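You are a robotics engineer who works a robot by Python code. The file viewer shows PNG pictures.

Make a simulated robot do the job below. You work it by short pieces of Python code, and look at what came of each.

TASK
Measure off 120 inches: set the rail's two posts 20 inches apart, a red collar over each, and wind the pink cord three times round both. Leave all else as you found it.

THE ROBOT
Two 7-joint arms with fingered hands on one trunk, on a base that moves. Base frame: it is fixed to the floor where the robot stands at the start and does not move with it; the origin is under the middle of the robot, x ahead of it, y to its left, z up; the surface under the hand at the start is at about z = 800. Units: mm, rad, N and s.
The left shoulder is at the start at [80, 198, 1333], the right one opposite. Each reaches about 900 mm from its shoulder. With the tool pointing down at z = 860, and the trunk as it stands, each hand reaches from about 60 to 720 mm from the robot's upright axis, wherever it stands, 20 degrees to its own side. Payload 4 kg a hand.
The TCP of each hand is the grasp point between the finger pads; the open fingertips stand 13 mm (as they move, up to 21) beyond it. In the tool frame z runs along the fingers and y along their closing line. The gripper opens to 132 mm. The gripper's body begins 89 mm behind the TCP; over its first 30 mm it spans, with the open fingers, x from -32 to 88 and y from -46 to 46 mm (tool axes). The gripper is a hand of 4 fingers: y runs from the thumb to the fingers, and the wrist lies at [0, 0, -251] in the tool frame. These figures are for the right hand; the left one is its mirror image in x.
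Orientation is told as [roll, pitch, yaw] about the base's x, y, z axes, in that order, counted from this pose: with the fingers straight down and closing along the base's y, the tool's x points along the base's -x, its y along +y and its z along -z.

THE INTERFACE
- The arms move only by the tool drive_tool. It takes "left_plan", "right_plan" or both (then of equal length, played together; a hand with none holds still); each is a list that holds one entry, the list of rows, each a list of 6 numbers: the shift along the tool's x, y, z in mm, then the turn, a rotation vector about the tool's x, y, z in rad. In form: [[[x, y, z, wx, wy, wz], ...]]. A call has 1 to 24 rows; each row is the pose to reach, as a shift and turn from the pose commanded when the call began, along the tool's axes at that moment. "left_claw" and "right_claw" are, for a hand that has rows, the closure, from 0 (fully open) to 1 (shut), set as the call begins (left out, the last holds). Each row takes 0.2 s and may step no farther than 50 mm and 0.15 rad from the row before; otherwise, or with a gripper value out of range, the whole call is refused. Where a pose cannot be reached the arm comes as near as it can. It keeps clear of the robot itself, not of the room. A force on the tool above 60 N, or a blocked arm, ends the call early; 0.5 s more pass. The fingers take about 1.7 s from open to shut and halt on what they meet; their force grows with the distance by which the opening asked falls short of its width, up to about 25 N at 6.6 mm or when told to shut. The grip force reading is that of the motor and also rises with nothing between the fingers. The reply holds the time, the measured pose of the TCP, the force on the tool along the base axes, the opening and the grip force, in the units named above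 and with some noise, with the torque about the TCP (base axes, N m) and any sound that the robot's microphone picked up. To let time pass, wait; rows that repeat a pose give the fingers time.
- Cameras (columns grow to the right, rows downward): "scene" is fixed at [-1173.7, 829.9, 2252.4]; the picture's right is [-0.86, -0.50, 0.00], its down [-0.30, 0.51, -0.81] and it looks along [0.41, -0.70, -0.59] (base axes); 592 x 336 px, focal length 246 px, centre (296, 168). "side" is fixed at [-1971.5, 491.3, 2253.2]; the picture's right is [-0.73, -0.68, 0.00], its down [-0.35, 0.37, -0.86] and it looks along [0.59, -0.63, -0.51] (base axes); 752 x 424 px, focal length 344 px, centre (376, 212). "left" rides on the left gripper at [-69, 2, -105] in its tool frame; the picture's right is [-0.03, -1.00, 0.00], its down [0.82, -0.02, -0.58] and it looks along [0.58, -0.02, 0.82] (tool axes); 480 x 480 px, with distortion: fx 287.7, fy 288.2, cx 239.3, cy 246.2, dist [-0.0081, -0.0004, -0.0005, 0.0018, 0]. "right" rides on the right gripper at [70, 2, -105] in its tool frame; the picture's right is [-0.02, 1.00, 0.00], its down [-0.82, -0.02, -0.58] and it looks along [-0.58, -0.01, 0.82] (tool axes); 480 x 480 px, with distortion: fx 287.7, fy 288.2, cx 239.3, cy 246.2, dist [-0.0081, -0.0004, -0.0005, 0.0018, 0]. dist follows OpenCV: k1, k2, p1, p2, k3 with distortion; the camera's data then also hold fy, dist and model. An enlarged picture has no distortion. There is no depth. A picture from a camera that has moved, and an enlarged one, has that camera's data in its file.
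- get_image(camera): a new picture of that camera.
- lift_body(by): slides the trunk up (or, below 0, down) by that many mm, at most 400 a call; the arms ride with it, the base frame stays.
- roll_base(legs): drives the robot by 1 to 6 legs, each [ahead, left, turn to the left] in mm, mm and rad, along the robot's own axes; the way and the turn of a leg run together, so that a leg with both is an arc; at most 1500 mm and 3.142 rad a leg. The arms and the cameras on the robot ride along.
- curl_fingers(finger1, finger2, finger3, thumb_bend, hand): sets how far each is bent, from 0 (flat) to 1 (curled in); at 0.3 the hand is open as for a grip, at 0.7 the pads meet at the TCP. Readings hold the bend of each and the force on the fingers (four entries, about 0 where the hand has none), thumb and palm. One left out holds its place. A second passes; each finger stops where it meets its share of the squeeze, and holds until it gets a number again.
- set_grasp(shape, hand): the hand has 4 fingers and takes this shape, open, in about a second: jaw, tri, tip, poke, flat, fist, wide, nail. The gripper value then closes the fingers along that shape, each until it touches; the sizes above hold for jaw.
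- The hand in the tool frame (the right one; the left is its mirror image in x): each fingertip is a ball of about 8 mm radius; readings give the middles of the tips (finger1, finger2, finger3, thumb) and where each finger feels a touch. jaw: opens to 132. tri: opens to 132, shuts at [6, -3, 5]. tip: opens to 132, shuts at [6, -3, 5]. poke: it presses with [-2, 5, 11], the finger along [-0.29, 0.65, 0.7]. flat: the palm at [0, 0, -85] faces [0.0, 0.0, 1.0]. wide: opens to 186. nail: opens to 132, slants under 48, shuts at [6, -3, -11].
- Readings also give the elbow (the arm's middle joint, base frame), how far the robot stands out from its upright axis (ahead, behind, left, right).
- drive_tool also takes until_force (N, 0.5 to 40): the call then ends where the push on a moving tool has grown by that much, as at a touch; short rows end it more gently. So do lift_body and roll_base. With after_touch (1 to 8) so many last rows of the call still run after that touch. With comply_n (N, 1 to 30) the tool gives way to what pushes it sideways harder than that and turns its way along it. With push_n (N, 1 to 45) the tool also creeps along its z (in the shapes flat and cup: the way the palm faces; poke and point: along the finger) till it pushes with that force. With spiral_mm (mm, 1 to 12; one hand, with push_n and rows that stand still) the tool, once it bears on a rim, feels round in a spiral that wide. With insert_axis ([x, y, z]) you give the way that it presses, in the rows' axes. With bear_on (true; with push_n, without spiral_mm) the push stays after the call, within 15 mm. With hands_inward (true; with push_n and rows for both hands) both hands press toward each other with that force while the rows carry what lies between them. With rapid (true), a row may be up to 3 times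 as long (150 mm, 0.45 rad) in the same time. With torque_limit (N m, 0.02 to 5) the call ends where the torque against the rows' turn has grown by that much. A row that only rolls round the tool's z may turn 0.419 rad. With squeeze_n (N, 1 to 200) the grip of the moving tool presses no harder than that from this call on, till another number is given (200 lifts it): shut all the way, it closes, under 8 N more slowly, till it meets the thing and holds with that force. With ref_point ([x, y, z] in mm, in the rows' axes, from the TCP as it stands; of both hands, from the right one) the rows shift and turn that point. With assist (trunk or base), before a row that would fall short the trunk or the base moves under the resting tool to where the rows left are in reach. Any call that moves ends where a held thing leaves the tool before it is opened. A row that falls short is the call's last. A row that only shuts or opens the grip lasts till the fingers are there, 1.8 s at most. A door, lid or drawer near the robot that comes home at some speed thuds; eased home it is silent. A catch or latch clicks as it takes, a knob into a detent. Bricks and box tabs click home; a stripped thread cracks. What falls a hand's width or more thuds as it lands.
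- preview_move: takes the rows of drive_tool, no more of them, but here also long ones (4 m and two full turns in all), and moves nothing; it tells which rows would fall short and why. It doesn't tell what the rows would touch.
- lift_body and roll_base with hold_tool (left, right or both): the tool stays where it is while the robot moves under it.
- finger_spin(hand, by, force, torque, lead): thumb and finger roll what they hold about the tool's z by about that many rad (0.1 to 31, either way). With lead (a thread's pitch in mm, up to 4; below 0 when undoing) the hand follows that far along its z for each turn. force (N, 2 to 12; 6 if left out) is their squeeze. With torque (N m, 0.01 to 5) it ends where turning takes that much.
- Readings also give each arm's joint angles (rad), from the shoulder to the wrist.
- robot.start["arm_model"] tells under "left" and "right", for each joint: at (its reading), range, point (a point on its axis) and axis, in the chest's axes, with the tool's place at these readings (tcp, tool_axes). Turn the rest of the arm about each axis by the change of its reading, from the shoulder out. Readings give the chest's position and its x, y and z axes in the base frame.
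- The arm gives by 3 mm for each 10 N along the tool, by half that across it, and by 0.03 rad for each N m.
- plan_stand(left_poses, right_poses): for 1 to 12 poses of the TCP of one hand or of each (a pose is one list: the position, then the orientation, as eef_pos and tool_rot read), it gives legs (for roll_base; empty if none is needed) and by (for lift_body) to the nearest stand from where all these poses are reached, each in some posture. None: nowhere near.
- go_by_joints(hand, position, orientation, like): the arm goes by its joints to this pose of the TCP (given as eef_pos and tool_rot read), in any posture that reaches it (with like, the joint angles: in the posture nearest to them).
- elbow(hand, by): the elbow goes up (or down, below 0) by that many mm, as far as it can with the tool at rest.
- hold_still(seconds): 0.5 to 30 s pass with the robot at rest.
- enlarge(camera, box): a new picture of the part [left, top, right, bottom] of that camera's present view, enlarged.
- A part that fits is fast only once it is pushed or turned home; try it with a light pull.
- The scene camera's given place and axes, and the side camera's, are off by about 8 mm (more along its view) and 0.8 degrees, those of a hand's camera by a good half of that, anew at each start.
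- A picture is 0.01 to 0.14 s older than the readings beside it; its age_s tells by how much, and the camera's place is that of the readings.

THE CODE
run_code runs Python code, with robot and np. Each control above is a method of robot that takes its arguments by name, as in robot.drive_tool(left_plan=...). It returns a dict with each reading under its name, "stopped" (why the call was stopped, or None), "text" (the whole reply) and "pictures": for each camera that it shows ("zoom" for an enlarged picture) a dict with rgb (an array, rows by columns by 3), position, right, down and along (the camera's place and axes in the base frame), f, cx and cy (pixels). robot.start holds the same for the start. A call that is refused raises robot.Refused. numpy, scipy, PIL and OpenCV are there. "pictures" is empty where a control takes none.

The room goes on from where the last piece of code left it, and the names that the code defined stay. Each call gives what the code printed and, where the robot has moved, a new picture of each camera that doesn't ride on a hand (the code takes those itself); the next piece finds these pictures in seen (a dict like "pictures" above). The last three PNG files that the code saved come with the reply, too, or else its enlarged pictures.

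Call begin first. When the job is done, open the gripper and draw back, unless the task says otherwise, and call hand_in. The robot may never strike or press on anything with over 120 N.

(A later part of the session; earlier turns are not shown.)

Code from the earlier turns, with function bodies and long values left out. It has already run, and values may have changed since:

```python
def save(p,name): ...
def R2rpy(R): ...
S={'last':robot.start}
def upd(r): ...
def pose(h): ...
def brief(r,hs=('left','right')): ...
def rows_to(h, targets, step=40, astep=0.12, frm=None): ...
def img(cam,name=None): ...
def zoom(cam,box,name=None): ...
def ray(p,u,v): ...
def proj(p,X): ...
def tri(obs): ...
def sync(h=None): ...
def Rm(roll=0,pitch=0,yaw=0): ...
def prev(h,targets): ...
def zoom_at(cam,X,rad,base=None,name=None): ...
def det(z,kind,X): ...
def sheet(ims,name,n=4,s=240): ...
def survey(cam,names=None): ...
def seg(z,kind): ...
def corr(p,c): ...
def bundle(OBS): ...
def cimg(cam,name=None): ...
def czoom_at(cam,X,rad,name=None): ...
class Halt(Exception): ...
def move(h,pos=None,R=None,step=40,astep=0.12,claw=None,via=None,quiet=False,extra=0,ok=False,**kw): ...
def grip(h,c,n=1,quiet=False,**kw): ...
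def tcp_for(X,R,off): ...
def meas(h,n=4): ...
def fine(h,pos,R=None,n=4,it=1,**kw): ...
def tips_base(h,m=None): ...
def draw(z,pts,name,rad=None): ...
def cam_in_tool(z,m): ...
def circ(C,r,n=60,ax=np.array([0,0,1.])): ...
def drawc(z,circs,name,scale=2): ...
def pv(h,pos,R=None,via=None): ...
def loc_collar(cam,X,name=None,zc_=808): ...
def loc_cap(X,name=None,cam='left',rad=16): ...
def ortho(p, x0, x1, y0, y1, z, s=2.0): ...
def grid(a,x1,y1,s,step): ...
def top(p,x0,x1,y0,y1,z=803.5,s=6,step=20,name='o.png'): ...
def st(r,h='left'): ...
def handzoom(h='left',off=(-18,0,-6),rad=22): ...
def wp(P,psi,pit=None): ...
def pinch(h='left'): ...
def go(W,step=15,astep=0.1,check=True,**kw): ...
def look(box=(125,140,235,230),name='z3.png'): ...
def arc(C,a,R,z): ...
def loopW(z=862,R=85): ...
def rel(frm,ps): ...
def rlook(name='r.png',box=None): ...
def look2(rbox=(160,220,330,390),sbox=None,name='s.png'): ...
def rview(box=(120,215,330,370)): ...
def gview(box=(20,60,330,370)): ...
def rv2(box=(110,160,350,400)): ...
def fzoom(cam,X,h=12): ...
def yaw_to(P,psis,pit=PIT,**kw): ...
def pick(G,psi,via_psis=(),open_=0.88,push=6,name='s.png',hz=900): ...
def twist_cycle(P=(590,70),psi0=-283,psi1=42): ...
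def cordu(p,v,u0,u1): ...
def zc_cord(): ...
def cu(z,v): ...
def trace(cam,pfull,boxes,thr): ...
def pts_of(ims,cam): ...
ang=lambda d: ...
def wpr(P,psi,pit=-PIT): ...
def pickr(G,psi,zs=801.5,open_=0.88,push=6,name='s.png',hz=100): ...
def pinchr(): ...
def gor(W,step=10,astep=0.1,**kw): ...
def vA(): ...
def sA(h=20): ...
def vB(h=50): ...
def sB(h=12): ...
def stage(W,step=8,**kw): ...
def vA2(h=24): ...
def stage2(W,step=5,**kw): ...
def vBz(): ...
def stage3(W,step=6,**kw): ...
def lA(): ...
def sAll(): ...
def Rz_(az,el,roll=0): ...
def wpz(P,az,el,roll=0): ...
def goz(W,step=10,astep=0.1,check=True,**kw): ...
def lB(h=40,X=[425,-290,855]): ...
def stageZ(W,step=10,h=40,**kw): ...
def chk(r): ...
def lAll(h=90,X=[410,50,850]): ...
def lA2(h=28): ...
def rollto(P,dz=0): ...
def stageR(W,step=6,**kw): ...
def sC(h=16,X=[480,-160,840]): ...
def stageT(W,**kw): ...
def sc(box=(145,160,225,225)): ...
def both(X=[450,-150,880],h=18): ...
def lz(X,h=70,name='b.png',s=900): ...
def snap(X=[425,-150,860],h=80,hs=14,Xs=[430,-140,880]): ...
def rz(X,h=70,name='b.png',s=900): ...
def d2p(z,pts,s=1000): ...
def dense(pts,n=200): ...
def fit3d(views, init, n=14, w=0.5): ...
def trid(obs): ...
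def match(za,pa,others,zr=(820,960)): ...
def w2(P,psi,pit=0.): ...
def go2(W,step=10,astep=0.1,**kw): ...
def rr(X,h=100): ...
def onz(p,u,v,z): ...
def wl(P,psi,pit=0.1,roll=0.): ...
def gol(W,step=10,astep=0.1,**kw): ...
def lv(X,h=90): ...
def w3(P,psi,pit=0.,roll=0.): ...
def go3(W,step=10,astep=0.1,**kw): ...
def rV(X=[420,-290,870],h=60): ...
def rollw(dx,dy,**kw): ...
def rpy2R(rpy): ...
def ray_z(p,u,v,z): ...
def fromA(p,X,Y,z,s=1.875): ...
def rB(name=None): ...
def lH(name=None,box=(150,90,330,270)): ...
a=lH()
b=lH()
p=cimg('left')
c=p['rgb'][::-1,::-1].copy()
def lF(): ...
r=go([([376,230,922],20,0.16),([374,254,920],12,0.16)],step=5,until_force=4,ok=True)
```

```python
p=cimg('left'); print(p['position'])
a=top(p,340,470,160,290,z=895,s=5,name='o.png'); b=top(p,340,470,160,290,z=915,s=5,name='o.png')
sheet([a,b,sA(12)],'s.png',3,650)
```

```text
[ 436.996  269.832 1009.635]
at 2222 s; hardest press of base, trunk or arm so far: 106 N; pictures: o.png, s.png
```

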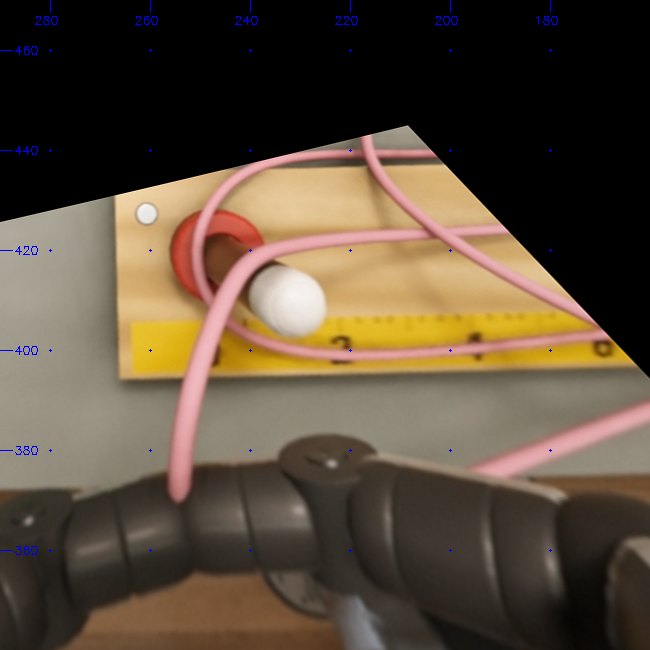

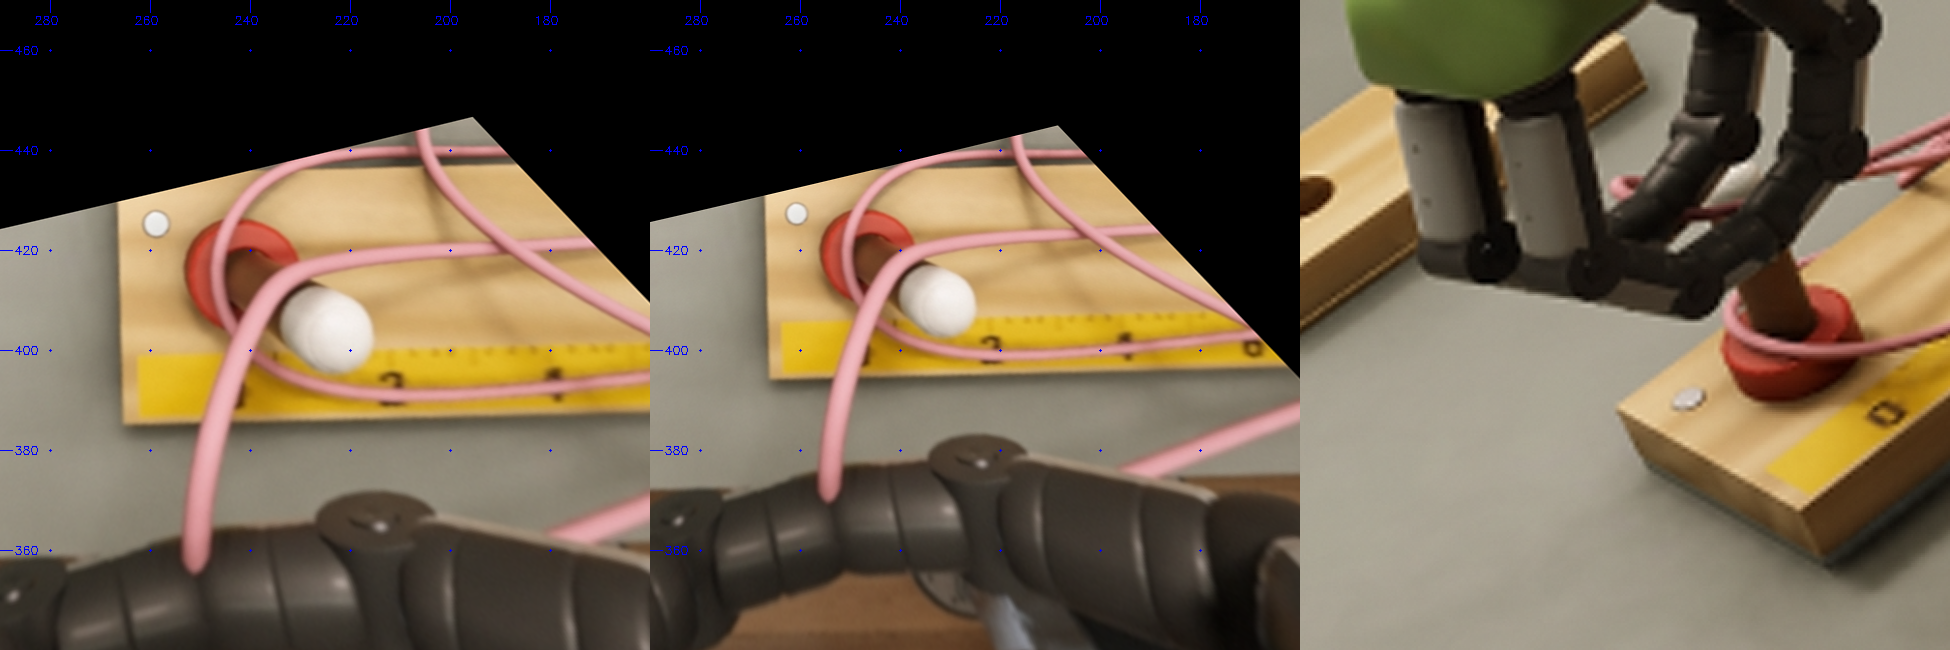

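```python
r=go([([375,252,900],3,0.14),([376,248,870],0,0.12),([377,243,850],0,0.12)],step=5,until_force=4,ok=True)
sheet([lF(),sC(22,[420,190,860]),rB()],'s.png',3,640)
```

```text
preview: every row is in reach
pinch [378.469 240.845 849.972] F [0.16, 0.14, 0.2] [1.1, 0.2, -0.8] gf 25.6 j [0.517, -0.126, 1.192, 0.639, 0.754, -2.269, 1.806]
at 2226 s; hardest press of base, trunk or arm so far: 106 N; pictures: scene, side, s.png
```

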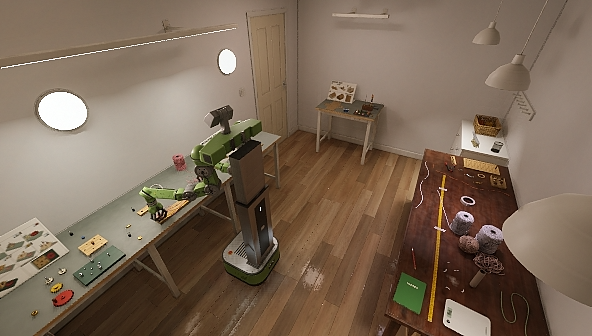

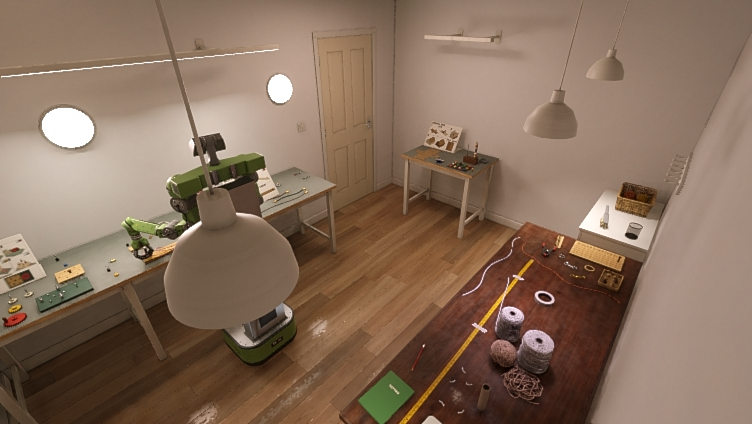

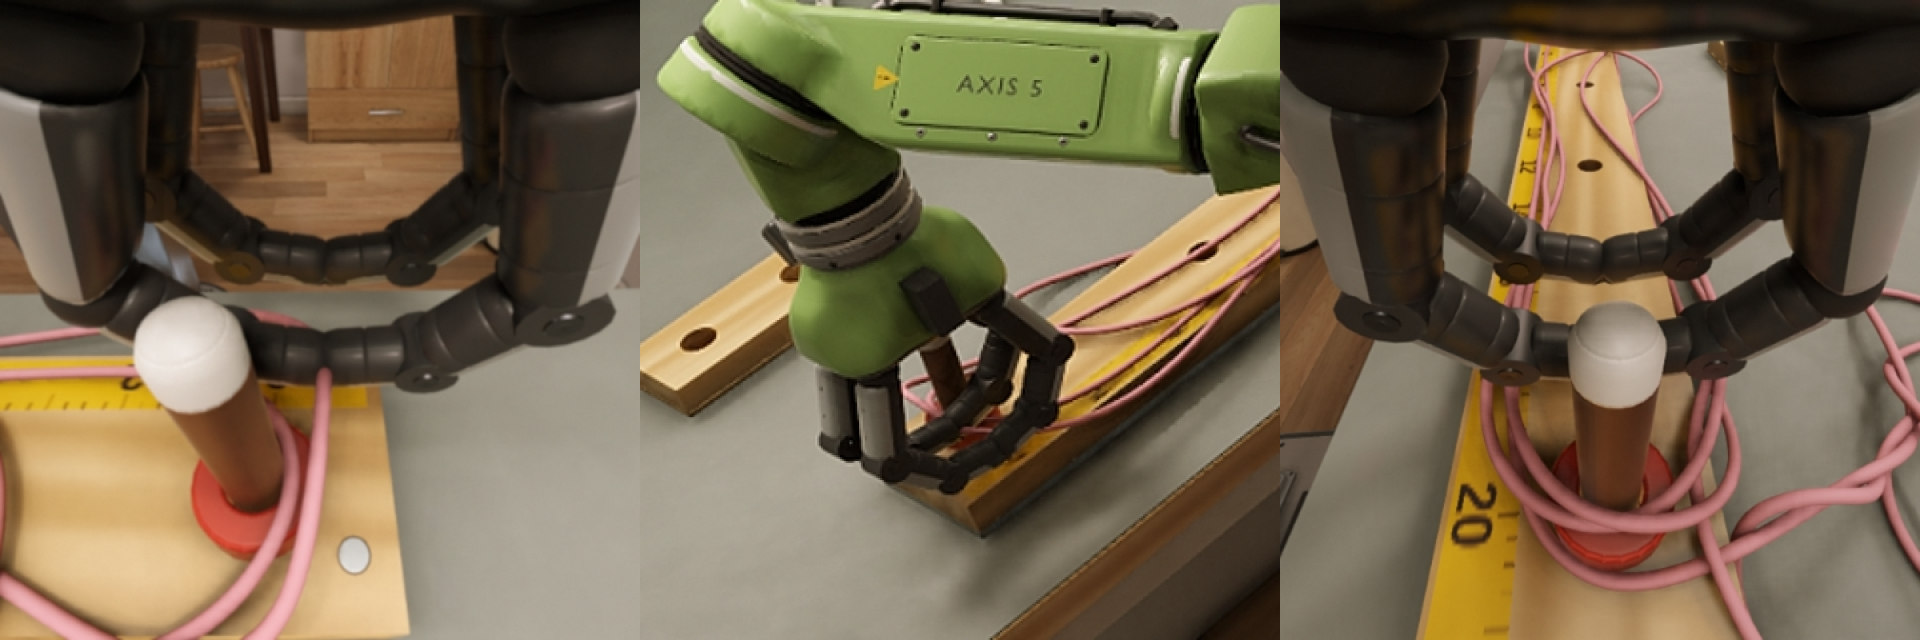

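```python
grip('left',0.88,n=4,quiet=True); grip('left',0.82,n=3,quiet=True); a=lF()
r=go([([374,243,870],0,0.12),([372,240,920],0,0.14)],step=6,until_force=4,ok=True)
r=go([([385,190,955],15,0.3)],step=15,claw=0.3); chk(r)
p=cimg('left')
top(p,320,500,60,280,z=832,s=4,name='o.png')
sheet([a,lF(),sC(22,[420,170,850])],'s.png',3,640)
```

```text
preview: every row is in reach
pinch [373.715 238.222 920.726] F [-0.11, 0.23, 0.36] [0.5, -0.1, 0.4] gf 0.1 j [0.511, -0.164, 1.452, 0.518, 0.901, -2.492, 1.958]
preview: every row is in reach
pinch [385.426 188.124 956.008] F [-0.15, -0.27, -0.2] [0.2, -0.6, -0.6] gf 0.0 j [0.389, 0.005, 1.606, 0.127, 1.131, -2.747, 2.567]
[0.389, 0.005, 1.606, 0.127, 1.131, -2.747, 2.567] [-0.283, -0.084, 0.695, 1.321, 1.047, -2.421, -1.848] ['hardest press of base, trunk or arm so far: 106 N', 'stops so far: 3']
at 2238 s; hardest press of base, trunk or arm so far: 106 N; pictures: scene, side, o.png, s.png
```

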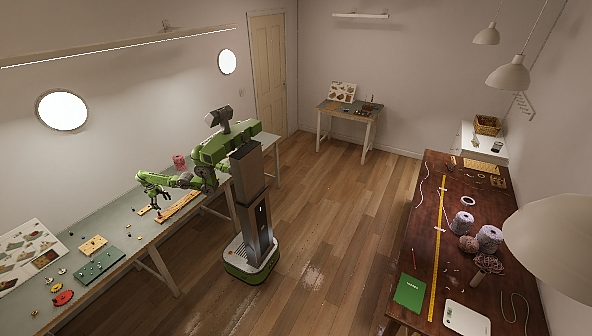

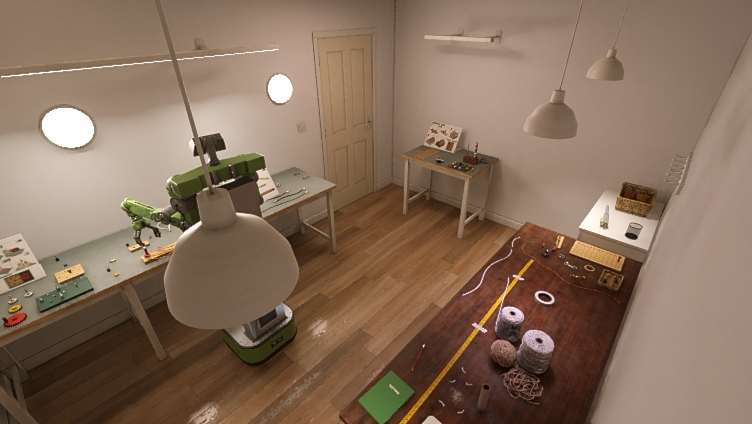

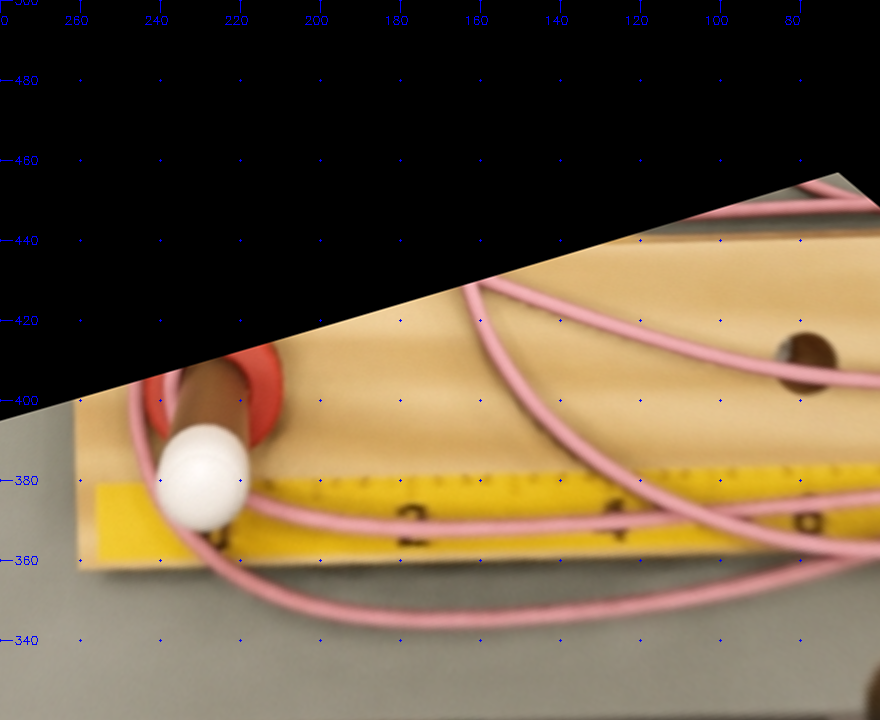

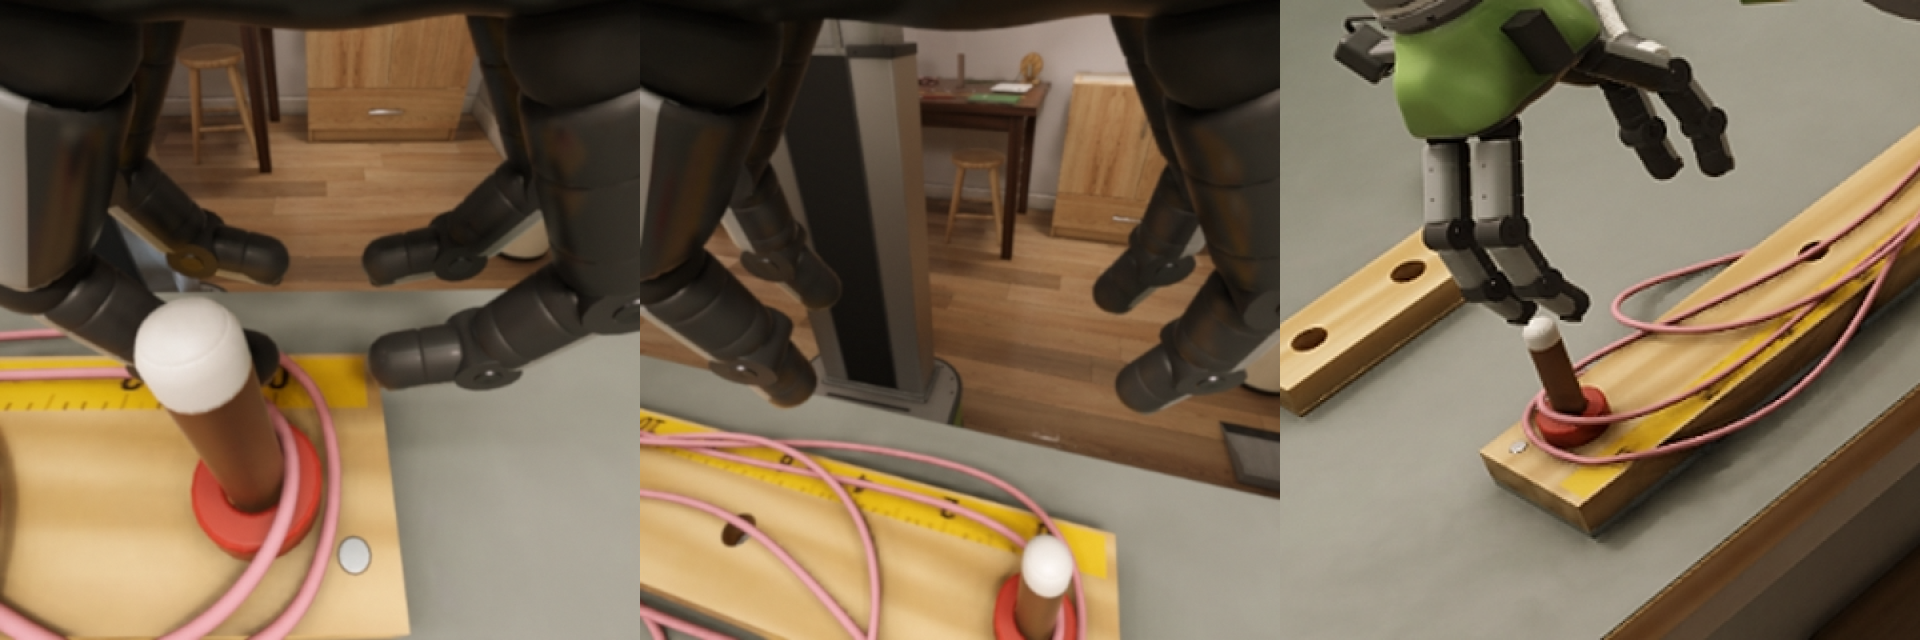

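```python
r=gor([([417,-243,915],90,-0.12),([450,-250,965],45,0.1),([520,-270,965],0,0.35)],step=15,astep=0.12)
grip('right',0.0,n=6,quiet=True); chk(r)
p=cimg('right'); top(p,390,720,-380,-120,z=808,s=3.6,name='o.png')
z=rz([500,-275,808],75,name='b.png')
```

```text
preview: every row is in reach
pinchr [ 520.331 -270.125  965.506] F [0.2, 0.1, -0.43] gf 8.1 j [-0.157, 0.846, 0.579, 0.201, 1.122, -2.581, -0.305]
[0.391, -0.009, 1.58, 0.178, 1.168, -2.787, 2.599] [-0.157, 0.846, 0.579, 0.201, 1.122, -2.581, -0.305] ['hardest press of base, trunk or arm so far: 106 N', 'stops so far: 3']
at 2245 s; hardest press of base, trunk or arm so far: 106 N; pictures: scene, side, o.png, b.png
```

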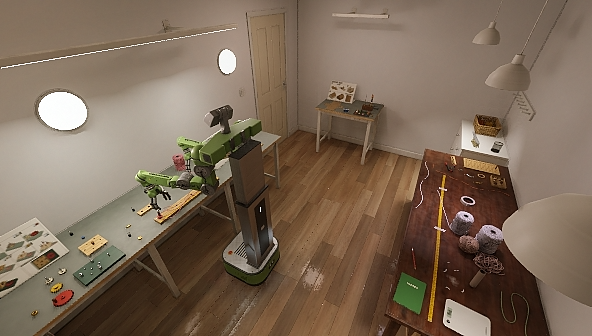

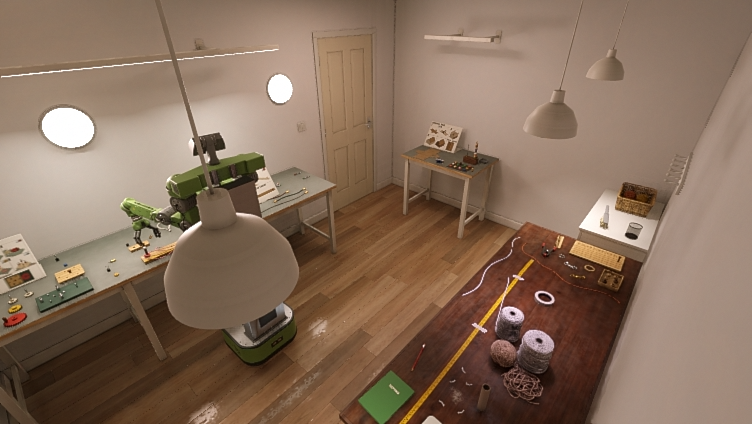

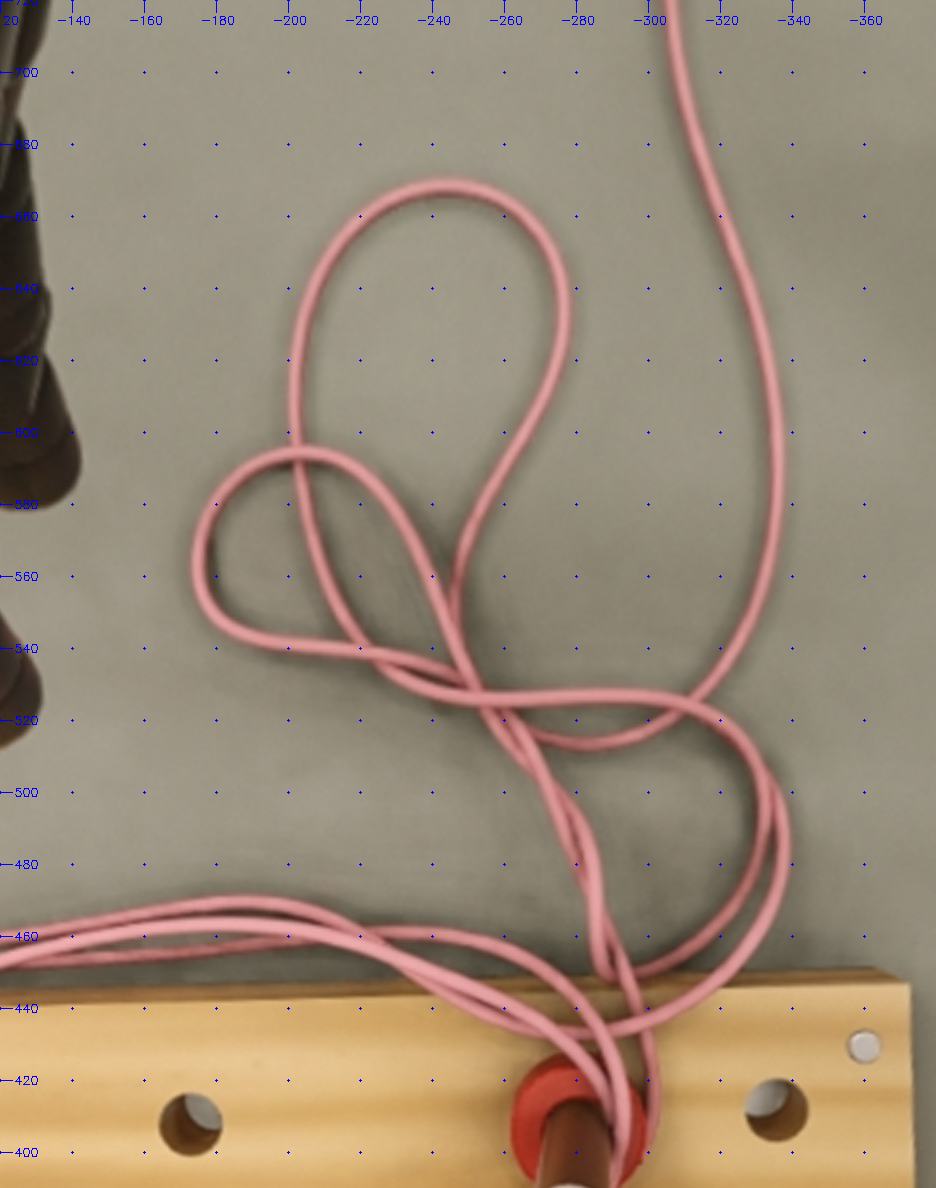

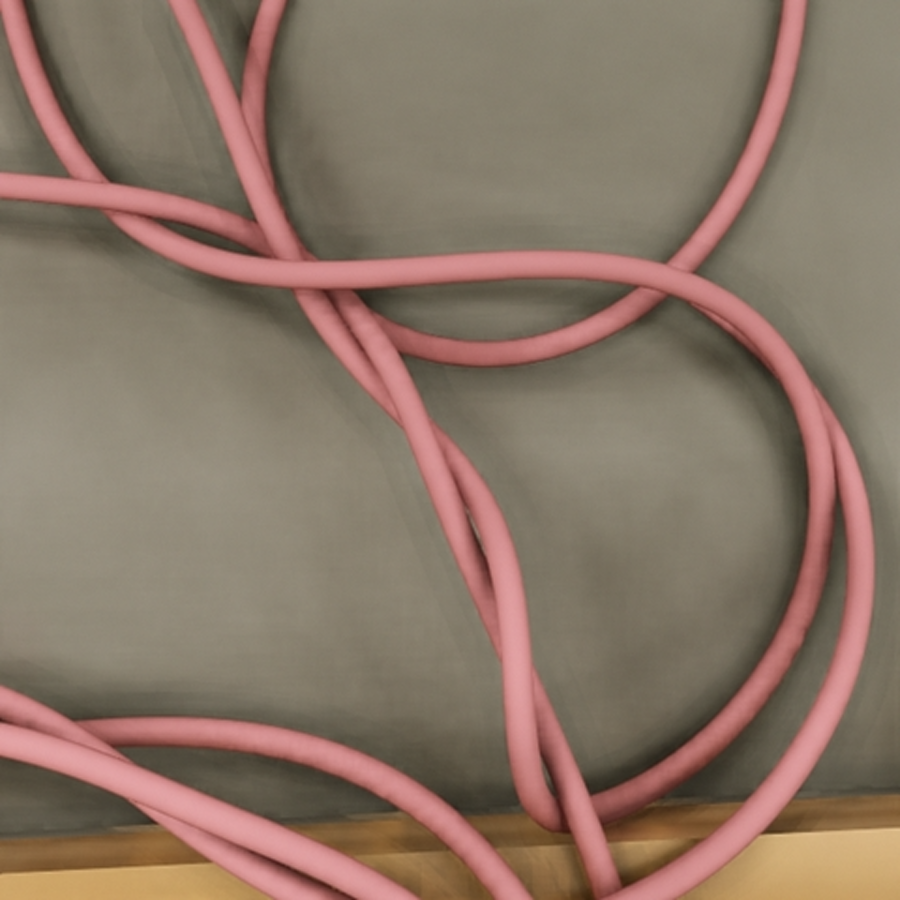

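```python
grip('right',0.88,n=8,quiet=True)
r=gor([([500,-320,930],-10),([487,-330,870],-22)],step=15,astep=0.12); chk(r)
p=cimg('right'); a=top(p,440,560,-390,-270,z=805,s=6,name='o.png')
r=gor([([487,-330,830],-22)],step=8,until_force=4,ok=True)
def rH(box=(150,90,330,270)): return zoom('right',list(box))['rgb'][::-1,::-1].copy()
sheet([a,rH(),rB()],'s.png',3,640)
```

```text
preview: every row is in reach
pinchr [ 488.564 -329.058  868.981] F [0.1, -0.06, -0.17] gf 0.0 j [-0.11, -0.066, 0.955, 0.974, 0.66, -2.142, -0.311]
[0.389, 0.002, 1.599, 0.14, 1.136, -2.752, 2.569] [-0.11, -0.066, 0.955, 0.974, 0.66, -2.142, -0.311] ['hardest press of base, trunk or arm so far: 106 N', 'stops so far: 3']
preview: every row is in reach
pinchr [ 487.864 -328.858  830.881] F [0.14, 0.24, -0.12] gf 0.0 j [-0.11, -0.051, 0.859, 0.963, 0.585, -2.004, -0.38]
at 2255 s; hardest press of base, trunk or arm so far: 106 N; pictures: scene, side, o.png, s.png
```

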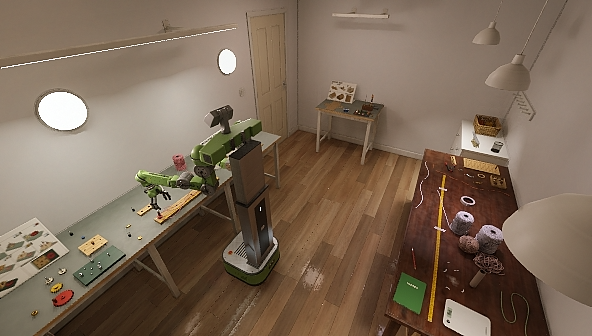

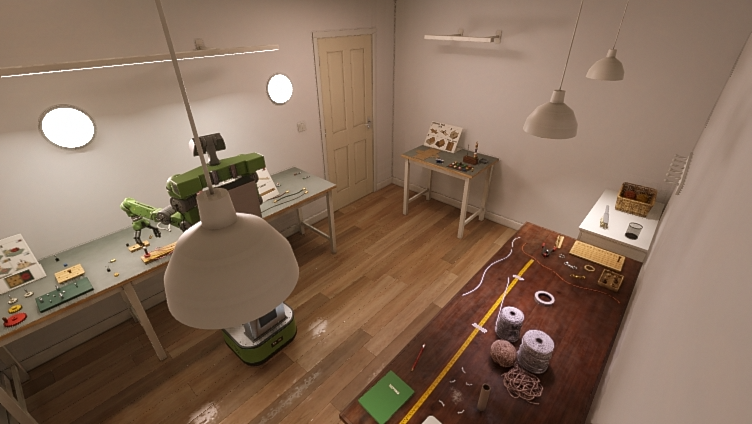

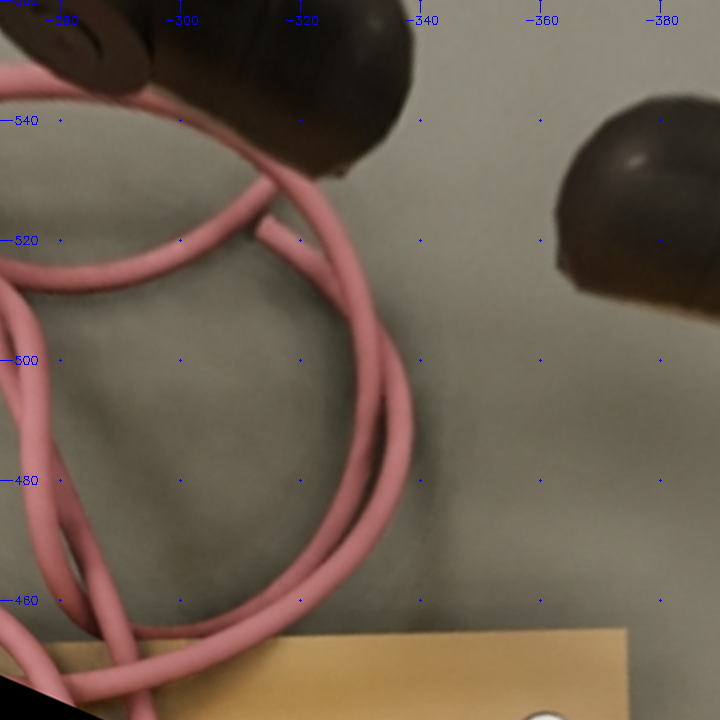

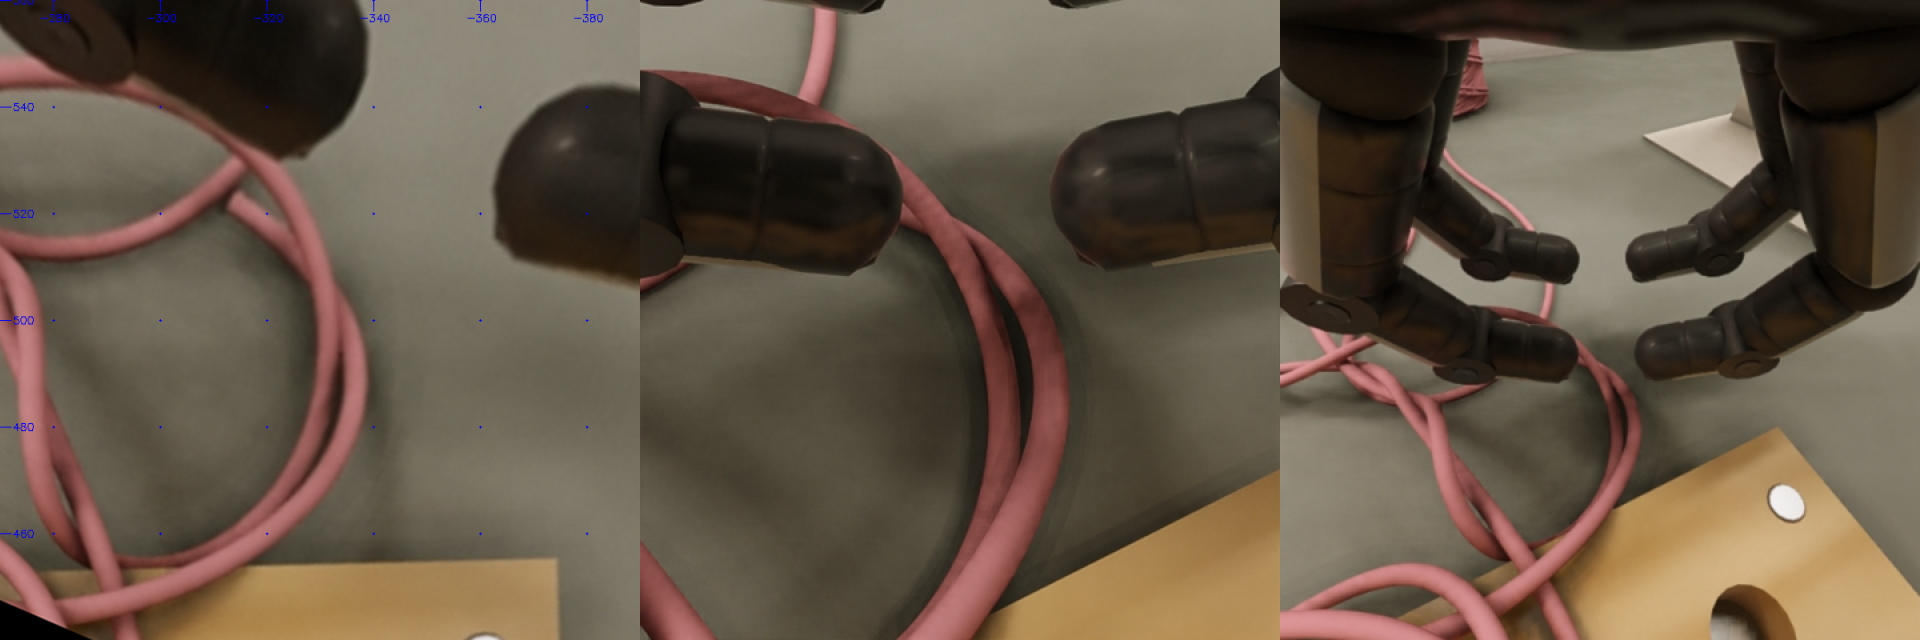

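```python
r=gor([([487,-333,808],-15)],step=5,until_force=4,ok=True)
r=upd(robot.drive_tool(right_plan=[[[0]*6]*12],push_n=4)); brief(r,('right',)); a=rH()
r=upd(robot.drive_tool(right_plan=[[[0]*6]*13],push_n=4,right_claw=1.0,squeeze_n=5)); brief(r,('right',))
r=upd(robot.drive_tool(right_plan=[[[0,0,-2*i,0,0,0] for i in range(1,4)]])); sync('right')
for sq in (12,200): r=grip('right',1.0,n=5,squeeze_n=sq,quiet=True)
brief(r,('right',)); print(r['right_fingertips'],pinchr())
b=rH(); c=rB()
grip('left',0.88,n=8,quiet=True)
r=go([([390,135,935],35,0.16),([388,130,885],38,0.16)],step=15); chk(r)
p=cimg('left'); top(p,340,460,70,190,z=831,s=6,name='o.png')
sheet([a,b,c],'s.png',3,600)
```

```text
preview: every row is in reach
pinchr [ 487.181 -333.446  807.199] F [-0.02, -0.12, -0.4] gf 0.0 j [-0.098, -0.035, 0.794, 0.962, 0.559, -1.92, -0.546]
t 2259.2 stopped None
  right pos [507.1, -337.8, 800.8] rot [0.0, -0.153, -0.261] F [-0.6, 0.6, 4.2] T [0.01, 0.08, 0.04] w 15.8 gf 0.1
t 2262.0 stopped None
  right pos [507.1, -337.9, 800.8] rot [0.002, -0.153, -0.261] F [-1.0, 1.2, 4.2] T [0.03, 0.07, -0.03] w 0.2 gf 4.6
t 2265.3 stopped None
  right pos [506.7, -338.2, 803.8] rot [0.0, -0.155, -0.261] F [0.2, 0.3, 0.4] T [-0.01, 0.0, 0.06] w 0.2 gf 10.7
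[[17.9, 5.6, -10.8], [-17.9, 5.0, -10.0], [-16.9, -6.3, -10.4], [18.7, -7.6, -10.5]] [ 488.391 -333.31   805.899]
preview: every row is in reach
pinch [388.773 128.679 884.757] F [0.21, -0.14, -0.03] [0.0, 0.1, -0.5] gf 0.1 j [0.295, -0.347, 1.55, 0.527, 0.967, -2.4, 2.812]
[0.295, -0.347, 1.55, 0.527, 0.967, -2.4, 2.812] [-0.098, -0.047, 0.831, 0.935, 0.559, -1.918, -0.548] ['hardest press of base, trunk or arm so far: 106 N', 'stops so far: 3']
at 2271 s; hardest press of base, trunk or arm so far: 106 N; pictures: scene, side, o.png, s.png
```

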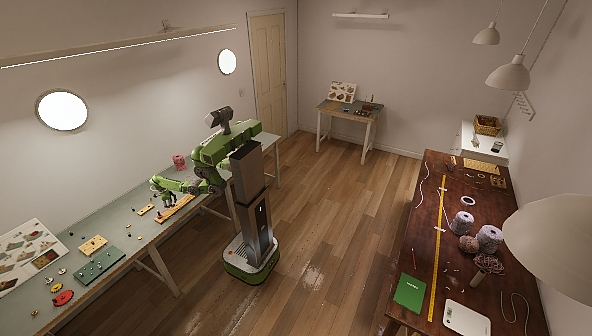

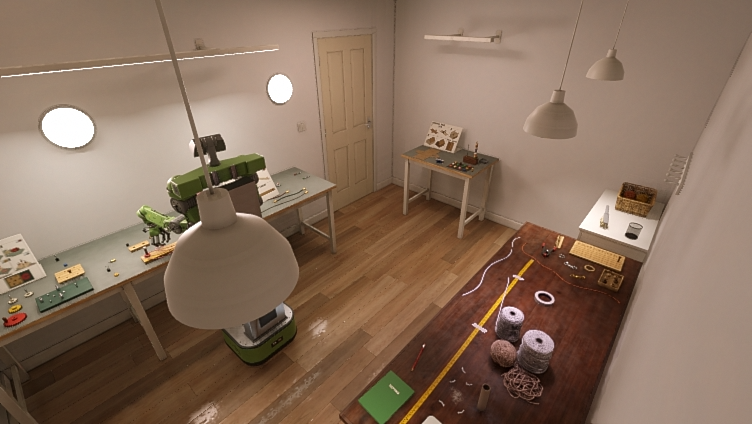

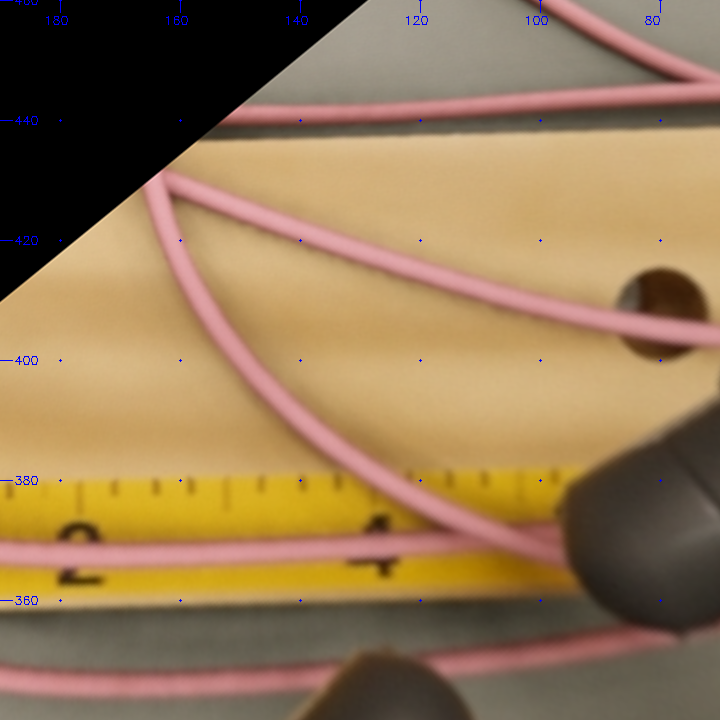

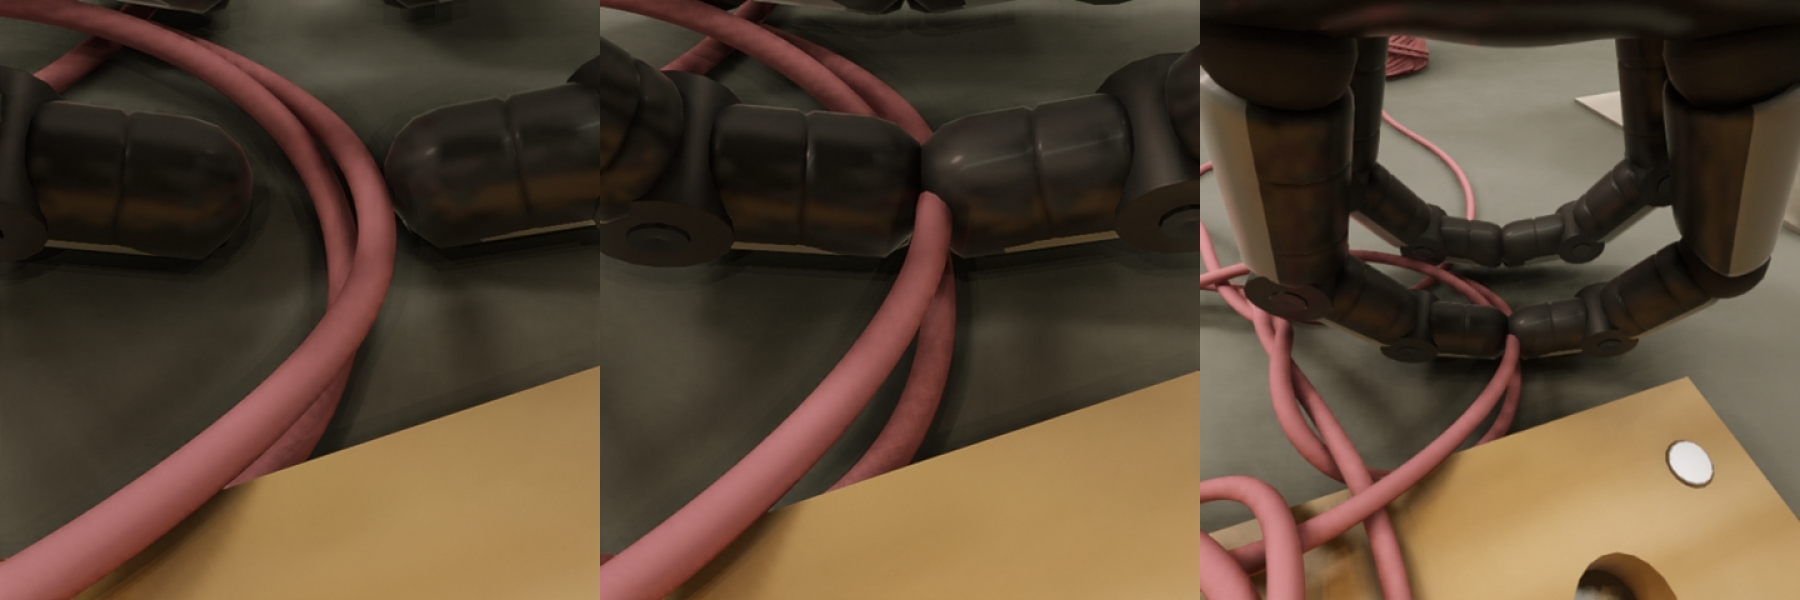

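```python
print(S['last']['left_elbow'])
r=upd(robot.elbow(hand='left',by=35)); chk(r); print(r['left_elbow'],r['stopped'],pinch()); 
r=go([([387,136,850],38,0.16)],step=8,until_force=4); chk(r); a=lH()
r=go([([387,136,830.5],38,0.16)],step=4,until_force=3,ok=True); chk(r)
sheet([a,lH(),lF()],'s.png',3,600)
```

```text
[115.0, 37.2, 1122.2]
[0.295, -0.356, 1.599, 0.452, 0.92, -2.335, 2.763] [-0.098, -0.031, 0.787, 0.965, 0.559, -1.918, -0.548] ['hardest press of base, trunk or arm so far: 106 N', 'stops so far: 3']
[115.8, 37.0, 1131.9] None [388.673 128.679 884.957]
preview: every row is in reach
pinch [386.773 133.379 850.457] F [0.28, 0.15, -0.8] [-0.8, 0.3, 0.5] gf 0.1 j [0.309, -0.335, 1.489, 0.494, 0.866, -2.257, 2.693]
[0.309, -0.335, 1.489, 0.494, 0.866, -2.257, 2.693] [-0.098, -0.035, 0.799, 0.967, 0.565, -1.934, -0.539] ['hardest press of base, trunk or arm so far: 106 N', 'stops so far: 3']
preview: every row is in reach
pinch [387.373 132.779 830.857] F [0.12, -0.28, 0.37] [0.4, 0.8, -0.3] gf 0.1 j [0.311, -0.321, 1.429, 0.503, 0.827, -2.197, 2.655]
[0.311, -0.321, 1.429, 0.503, 0.827, -2.197, 2.655] [-0.098, -0.035, 0.799, 0.967, 0.565, -1.934, -0.539] ['hardest press of base, trunk or arm so far: 106 N', 'stops so far: 3']
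at 2275 s; hardest press of base, trunk or arm so far: 106 N; pictures: scene, side, s.png
```

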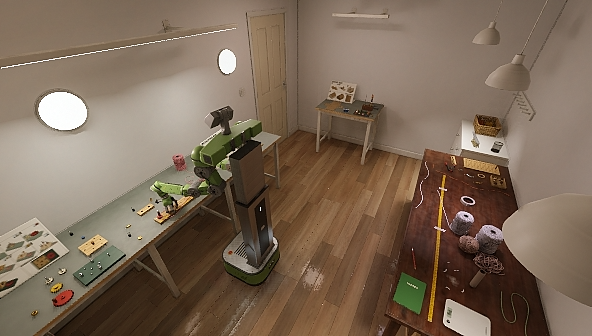

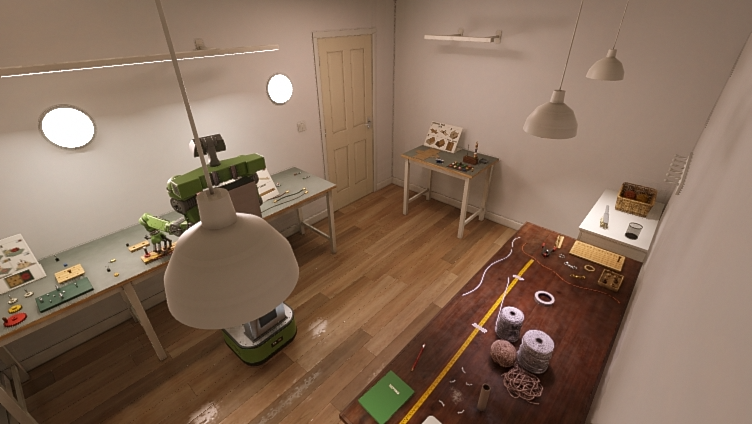

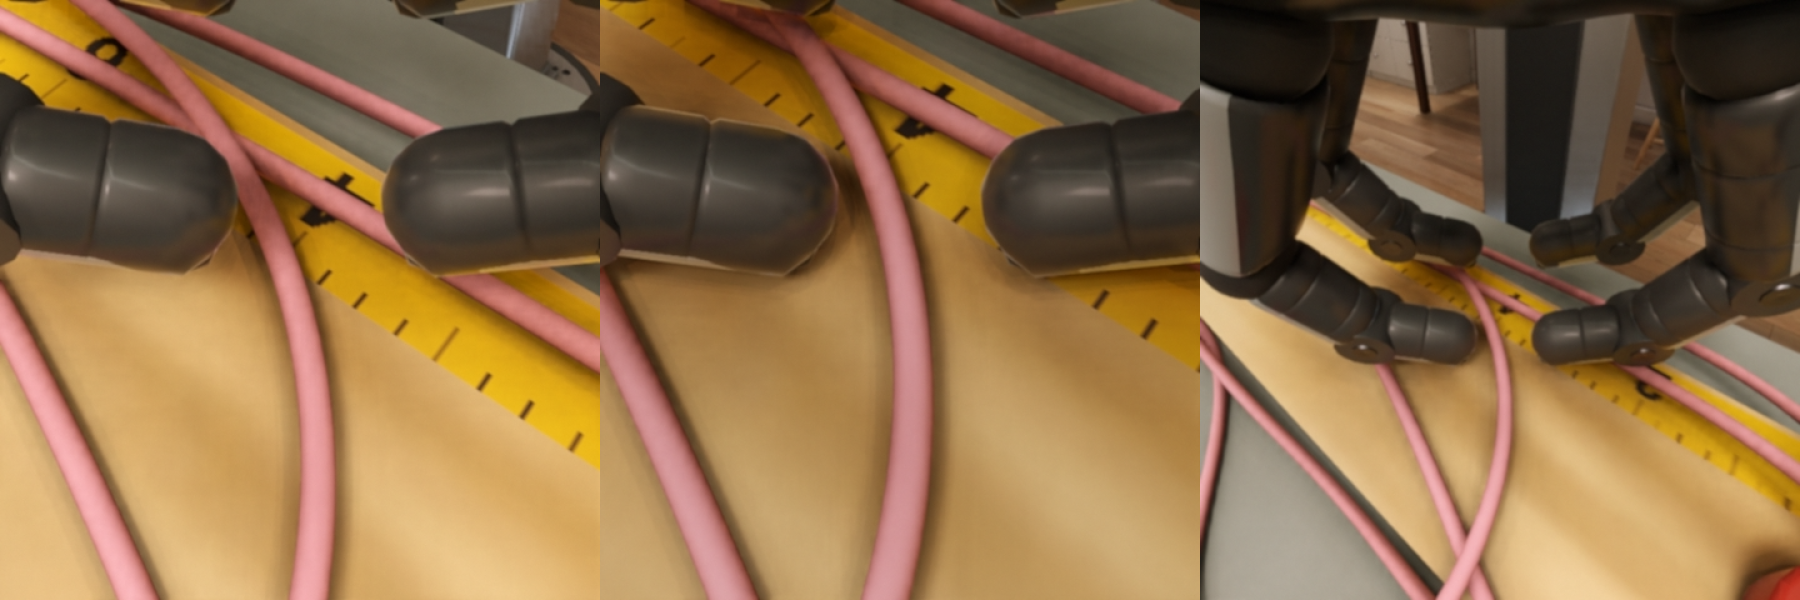

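```python
r=go([([387,136,828.5],38,0.16)],step=2,until_force=3,ok=True)
r=grip('left',1.0,n=12,squeeze_n=5,quiet=True)
r=go([([387,136,833],38,0.16)],step=2)
for sq in (12,200): r=grip('left',1.0,n=5,squeeze_n=sq,quiet=True)
print(r['left_fingertips'],r['left_grasp_force'])
r=go([([386,137,850],38,0.16)],step=5,until_force=4,ok=True); a=lF()
r=go([([380,165,852],35,0.16)],step=4,until_force=3,ok=True); chk(r)
sheet([a,lF(),rB()],'s.png',3,640)
```

```text
preview: every row is in reach
pinch [388.073 133.779 828.357] F [-0.15, -0.07, 0.19] [0.1, -0.8, 0.1] gf 0.1 j [0.311, -0.318, 1.422, 0.503, 0.822, -2.19, 2.649]
preview: every row is in reach
pinch [386.973 134.579 834.157] F [0.13, 0.17, -0.16] [0.8, 0.6, -0.4] gf 3.4 j [0.311, -0.321, 1.436, 0.499, 0.829, -2.201, 2.656]
[[-18.1, 7.5, -10.4], [17.9, 4.9, -9.8], [18.2, -6.2, -10.1], [-18.6, -6.8, -9.9]] 11.2
preview: every row is in reach
pinch [386.973 135.179 849.457] F [-0.17, 0.08, -0.13] [0.1, 0.2, 0.0] gf 11.2 j [0.314, -0.335, 1.496, 0.483, 0.859, -2.248, 2.684]
preview: every row is in reach
pinch [382.069 163.048 852.563] F [-0.04, -0.29, 0.02] [1.0, 0.0, 0.0] gf 11.0 j [0.374, -0.302, 1.456, 0.499, 0.853, -2.274, 2.588]
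[0.374, -0.302, 1.456, 0.499, 0.853, -2.274, 2.588] [-0.098, -0.04, 0.81, 0.951, 0.559, -1.92, -0.546] ['hardest press of base, trunk or arm so far: 106 N', 'stops so far: 3']
at 2287 s; hardest press of base, trunk or arm so far: 106 N; pictures: scene, side, s.png
```

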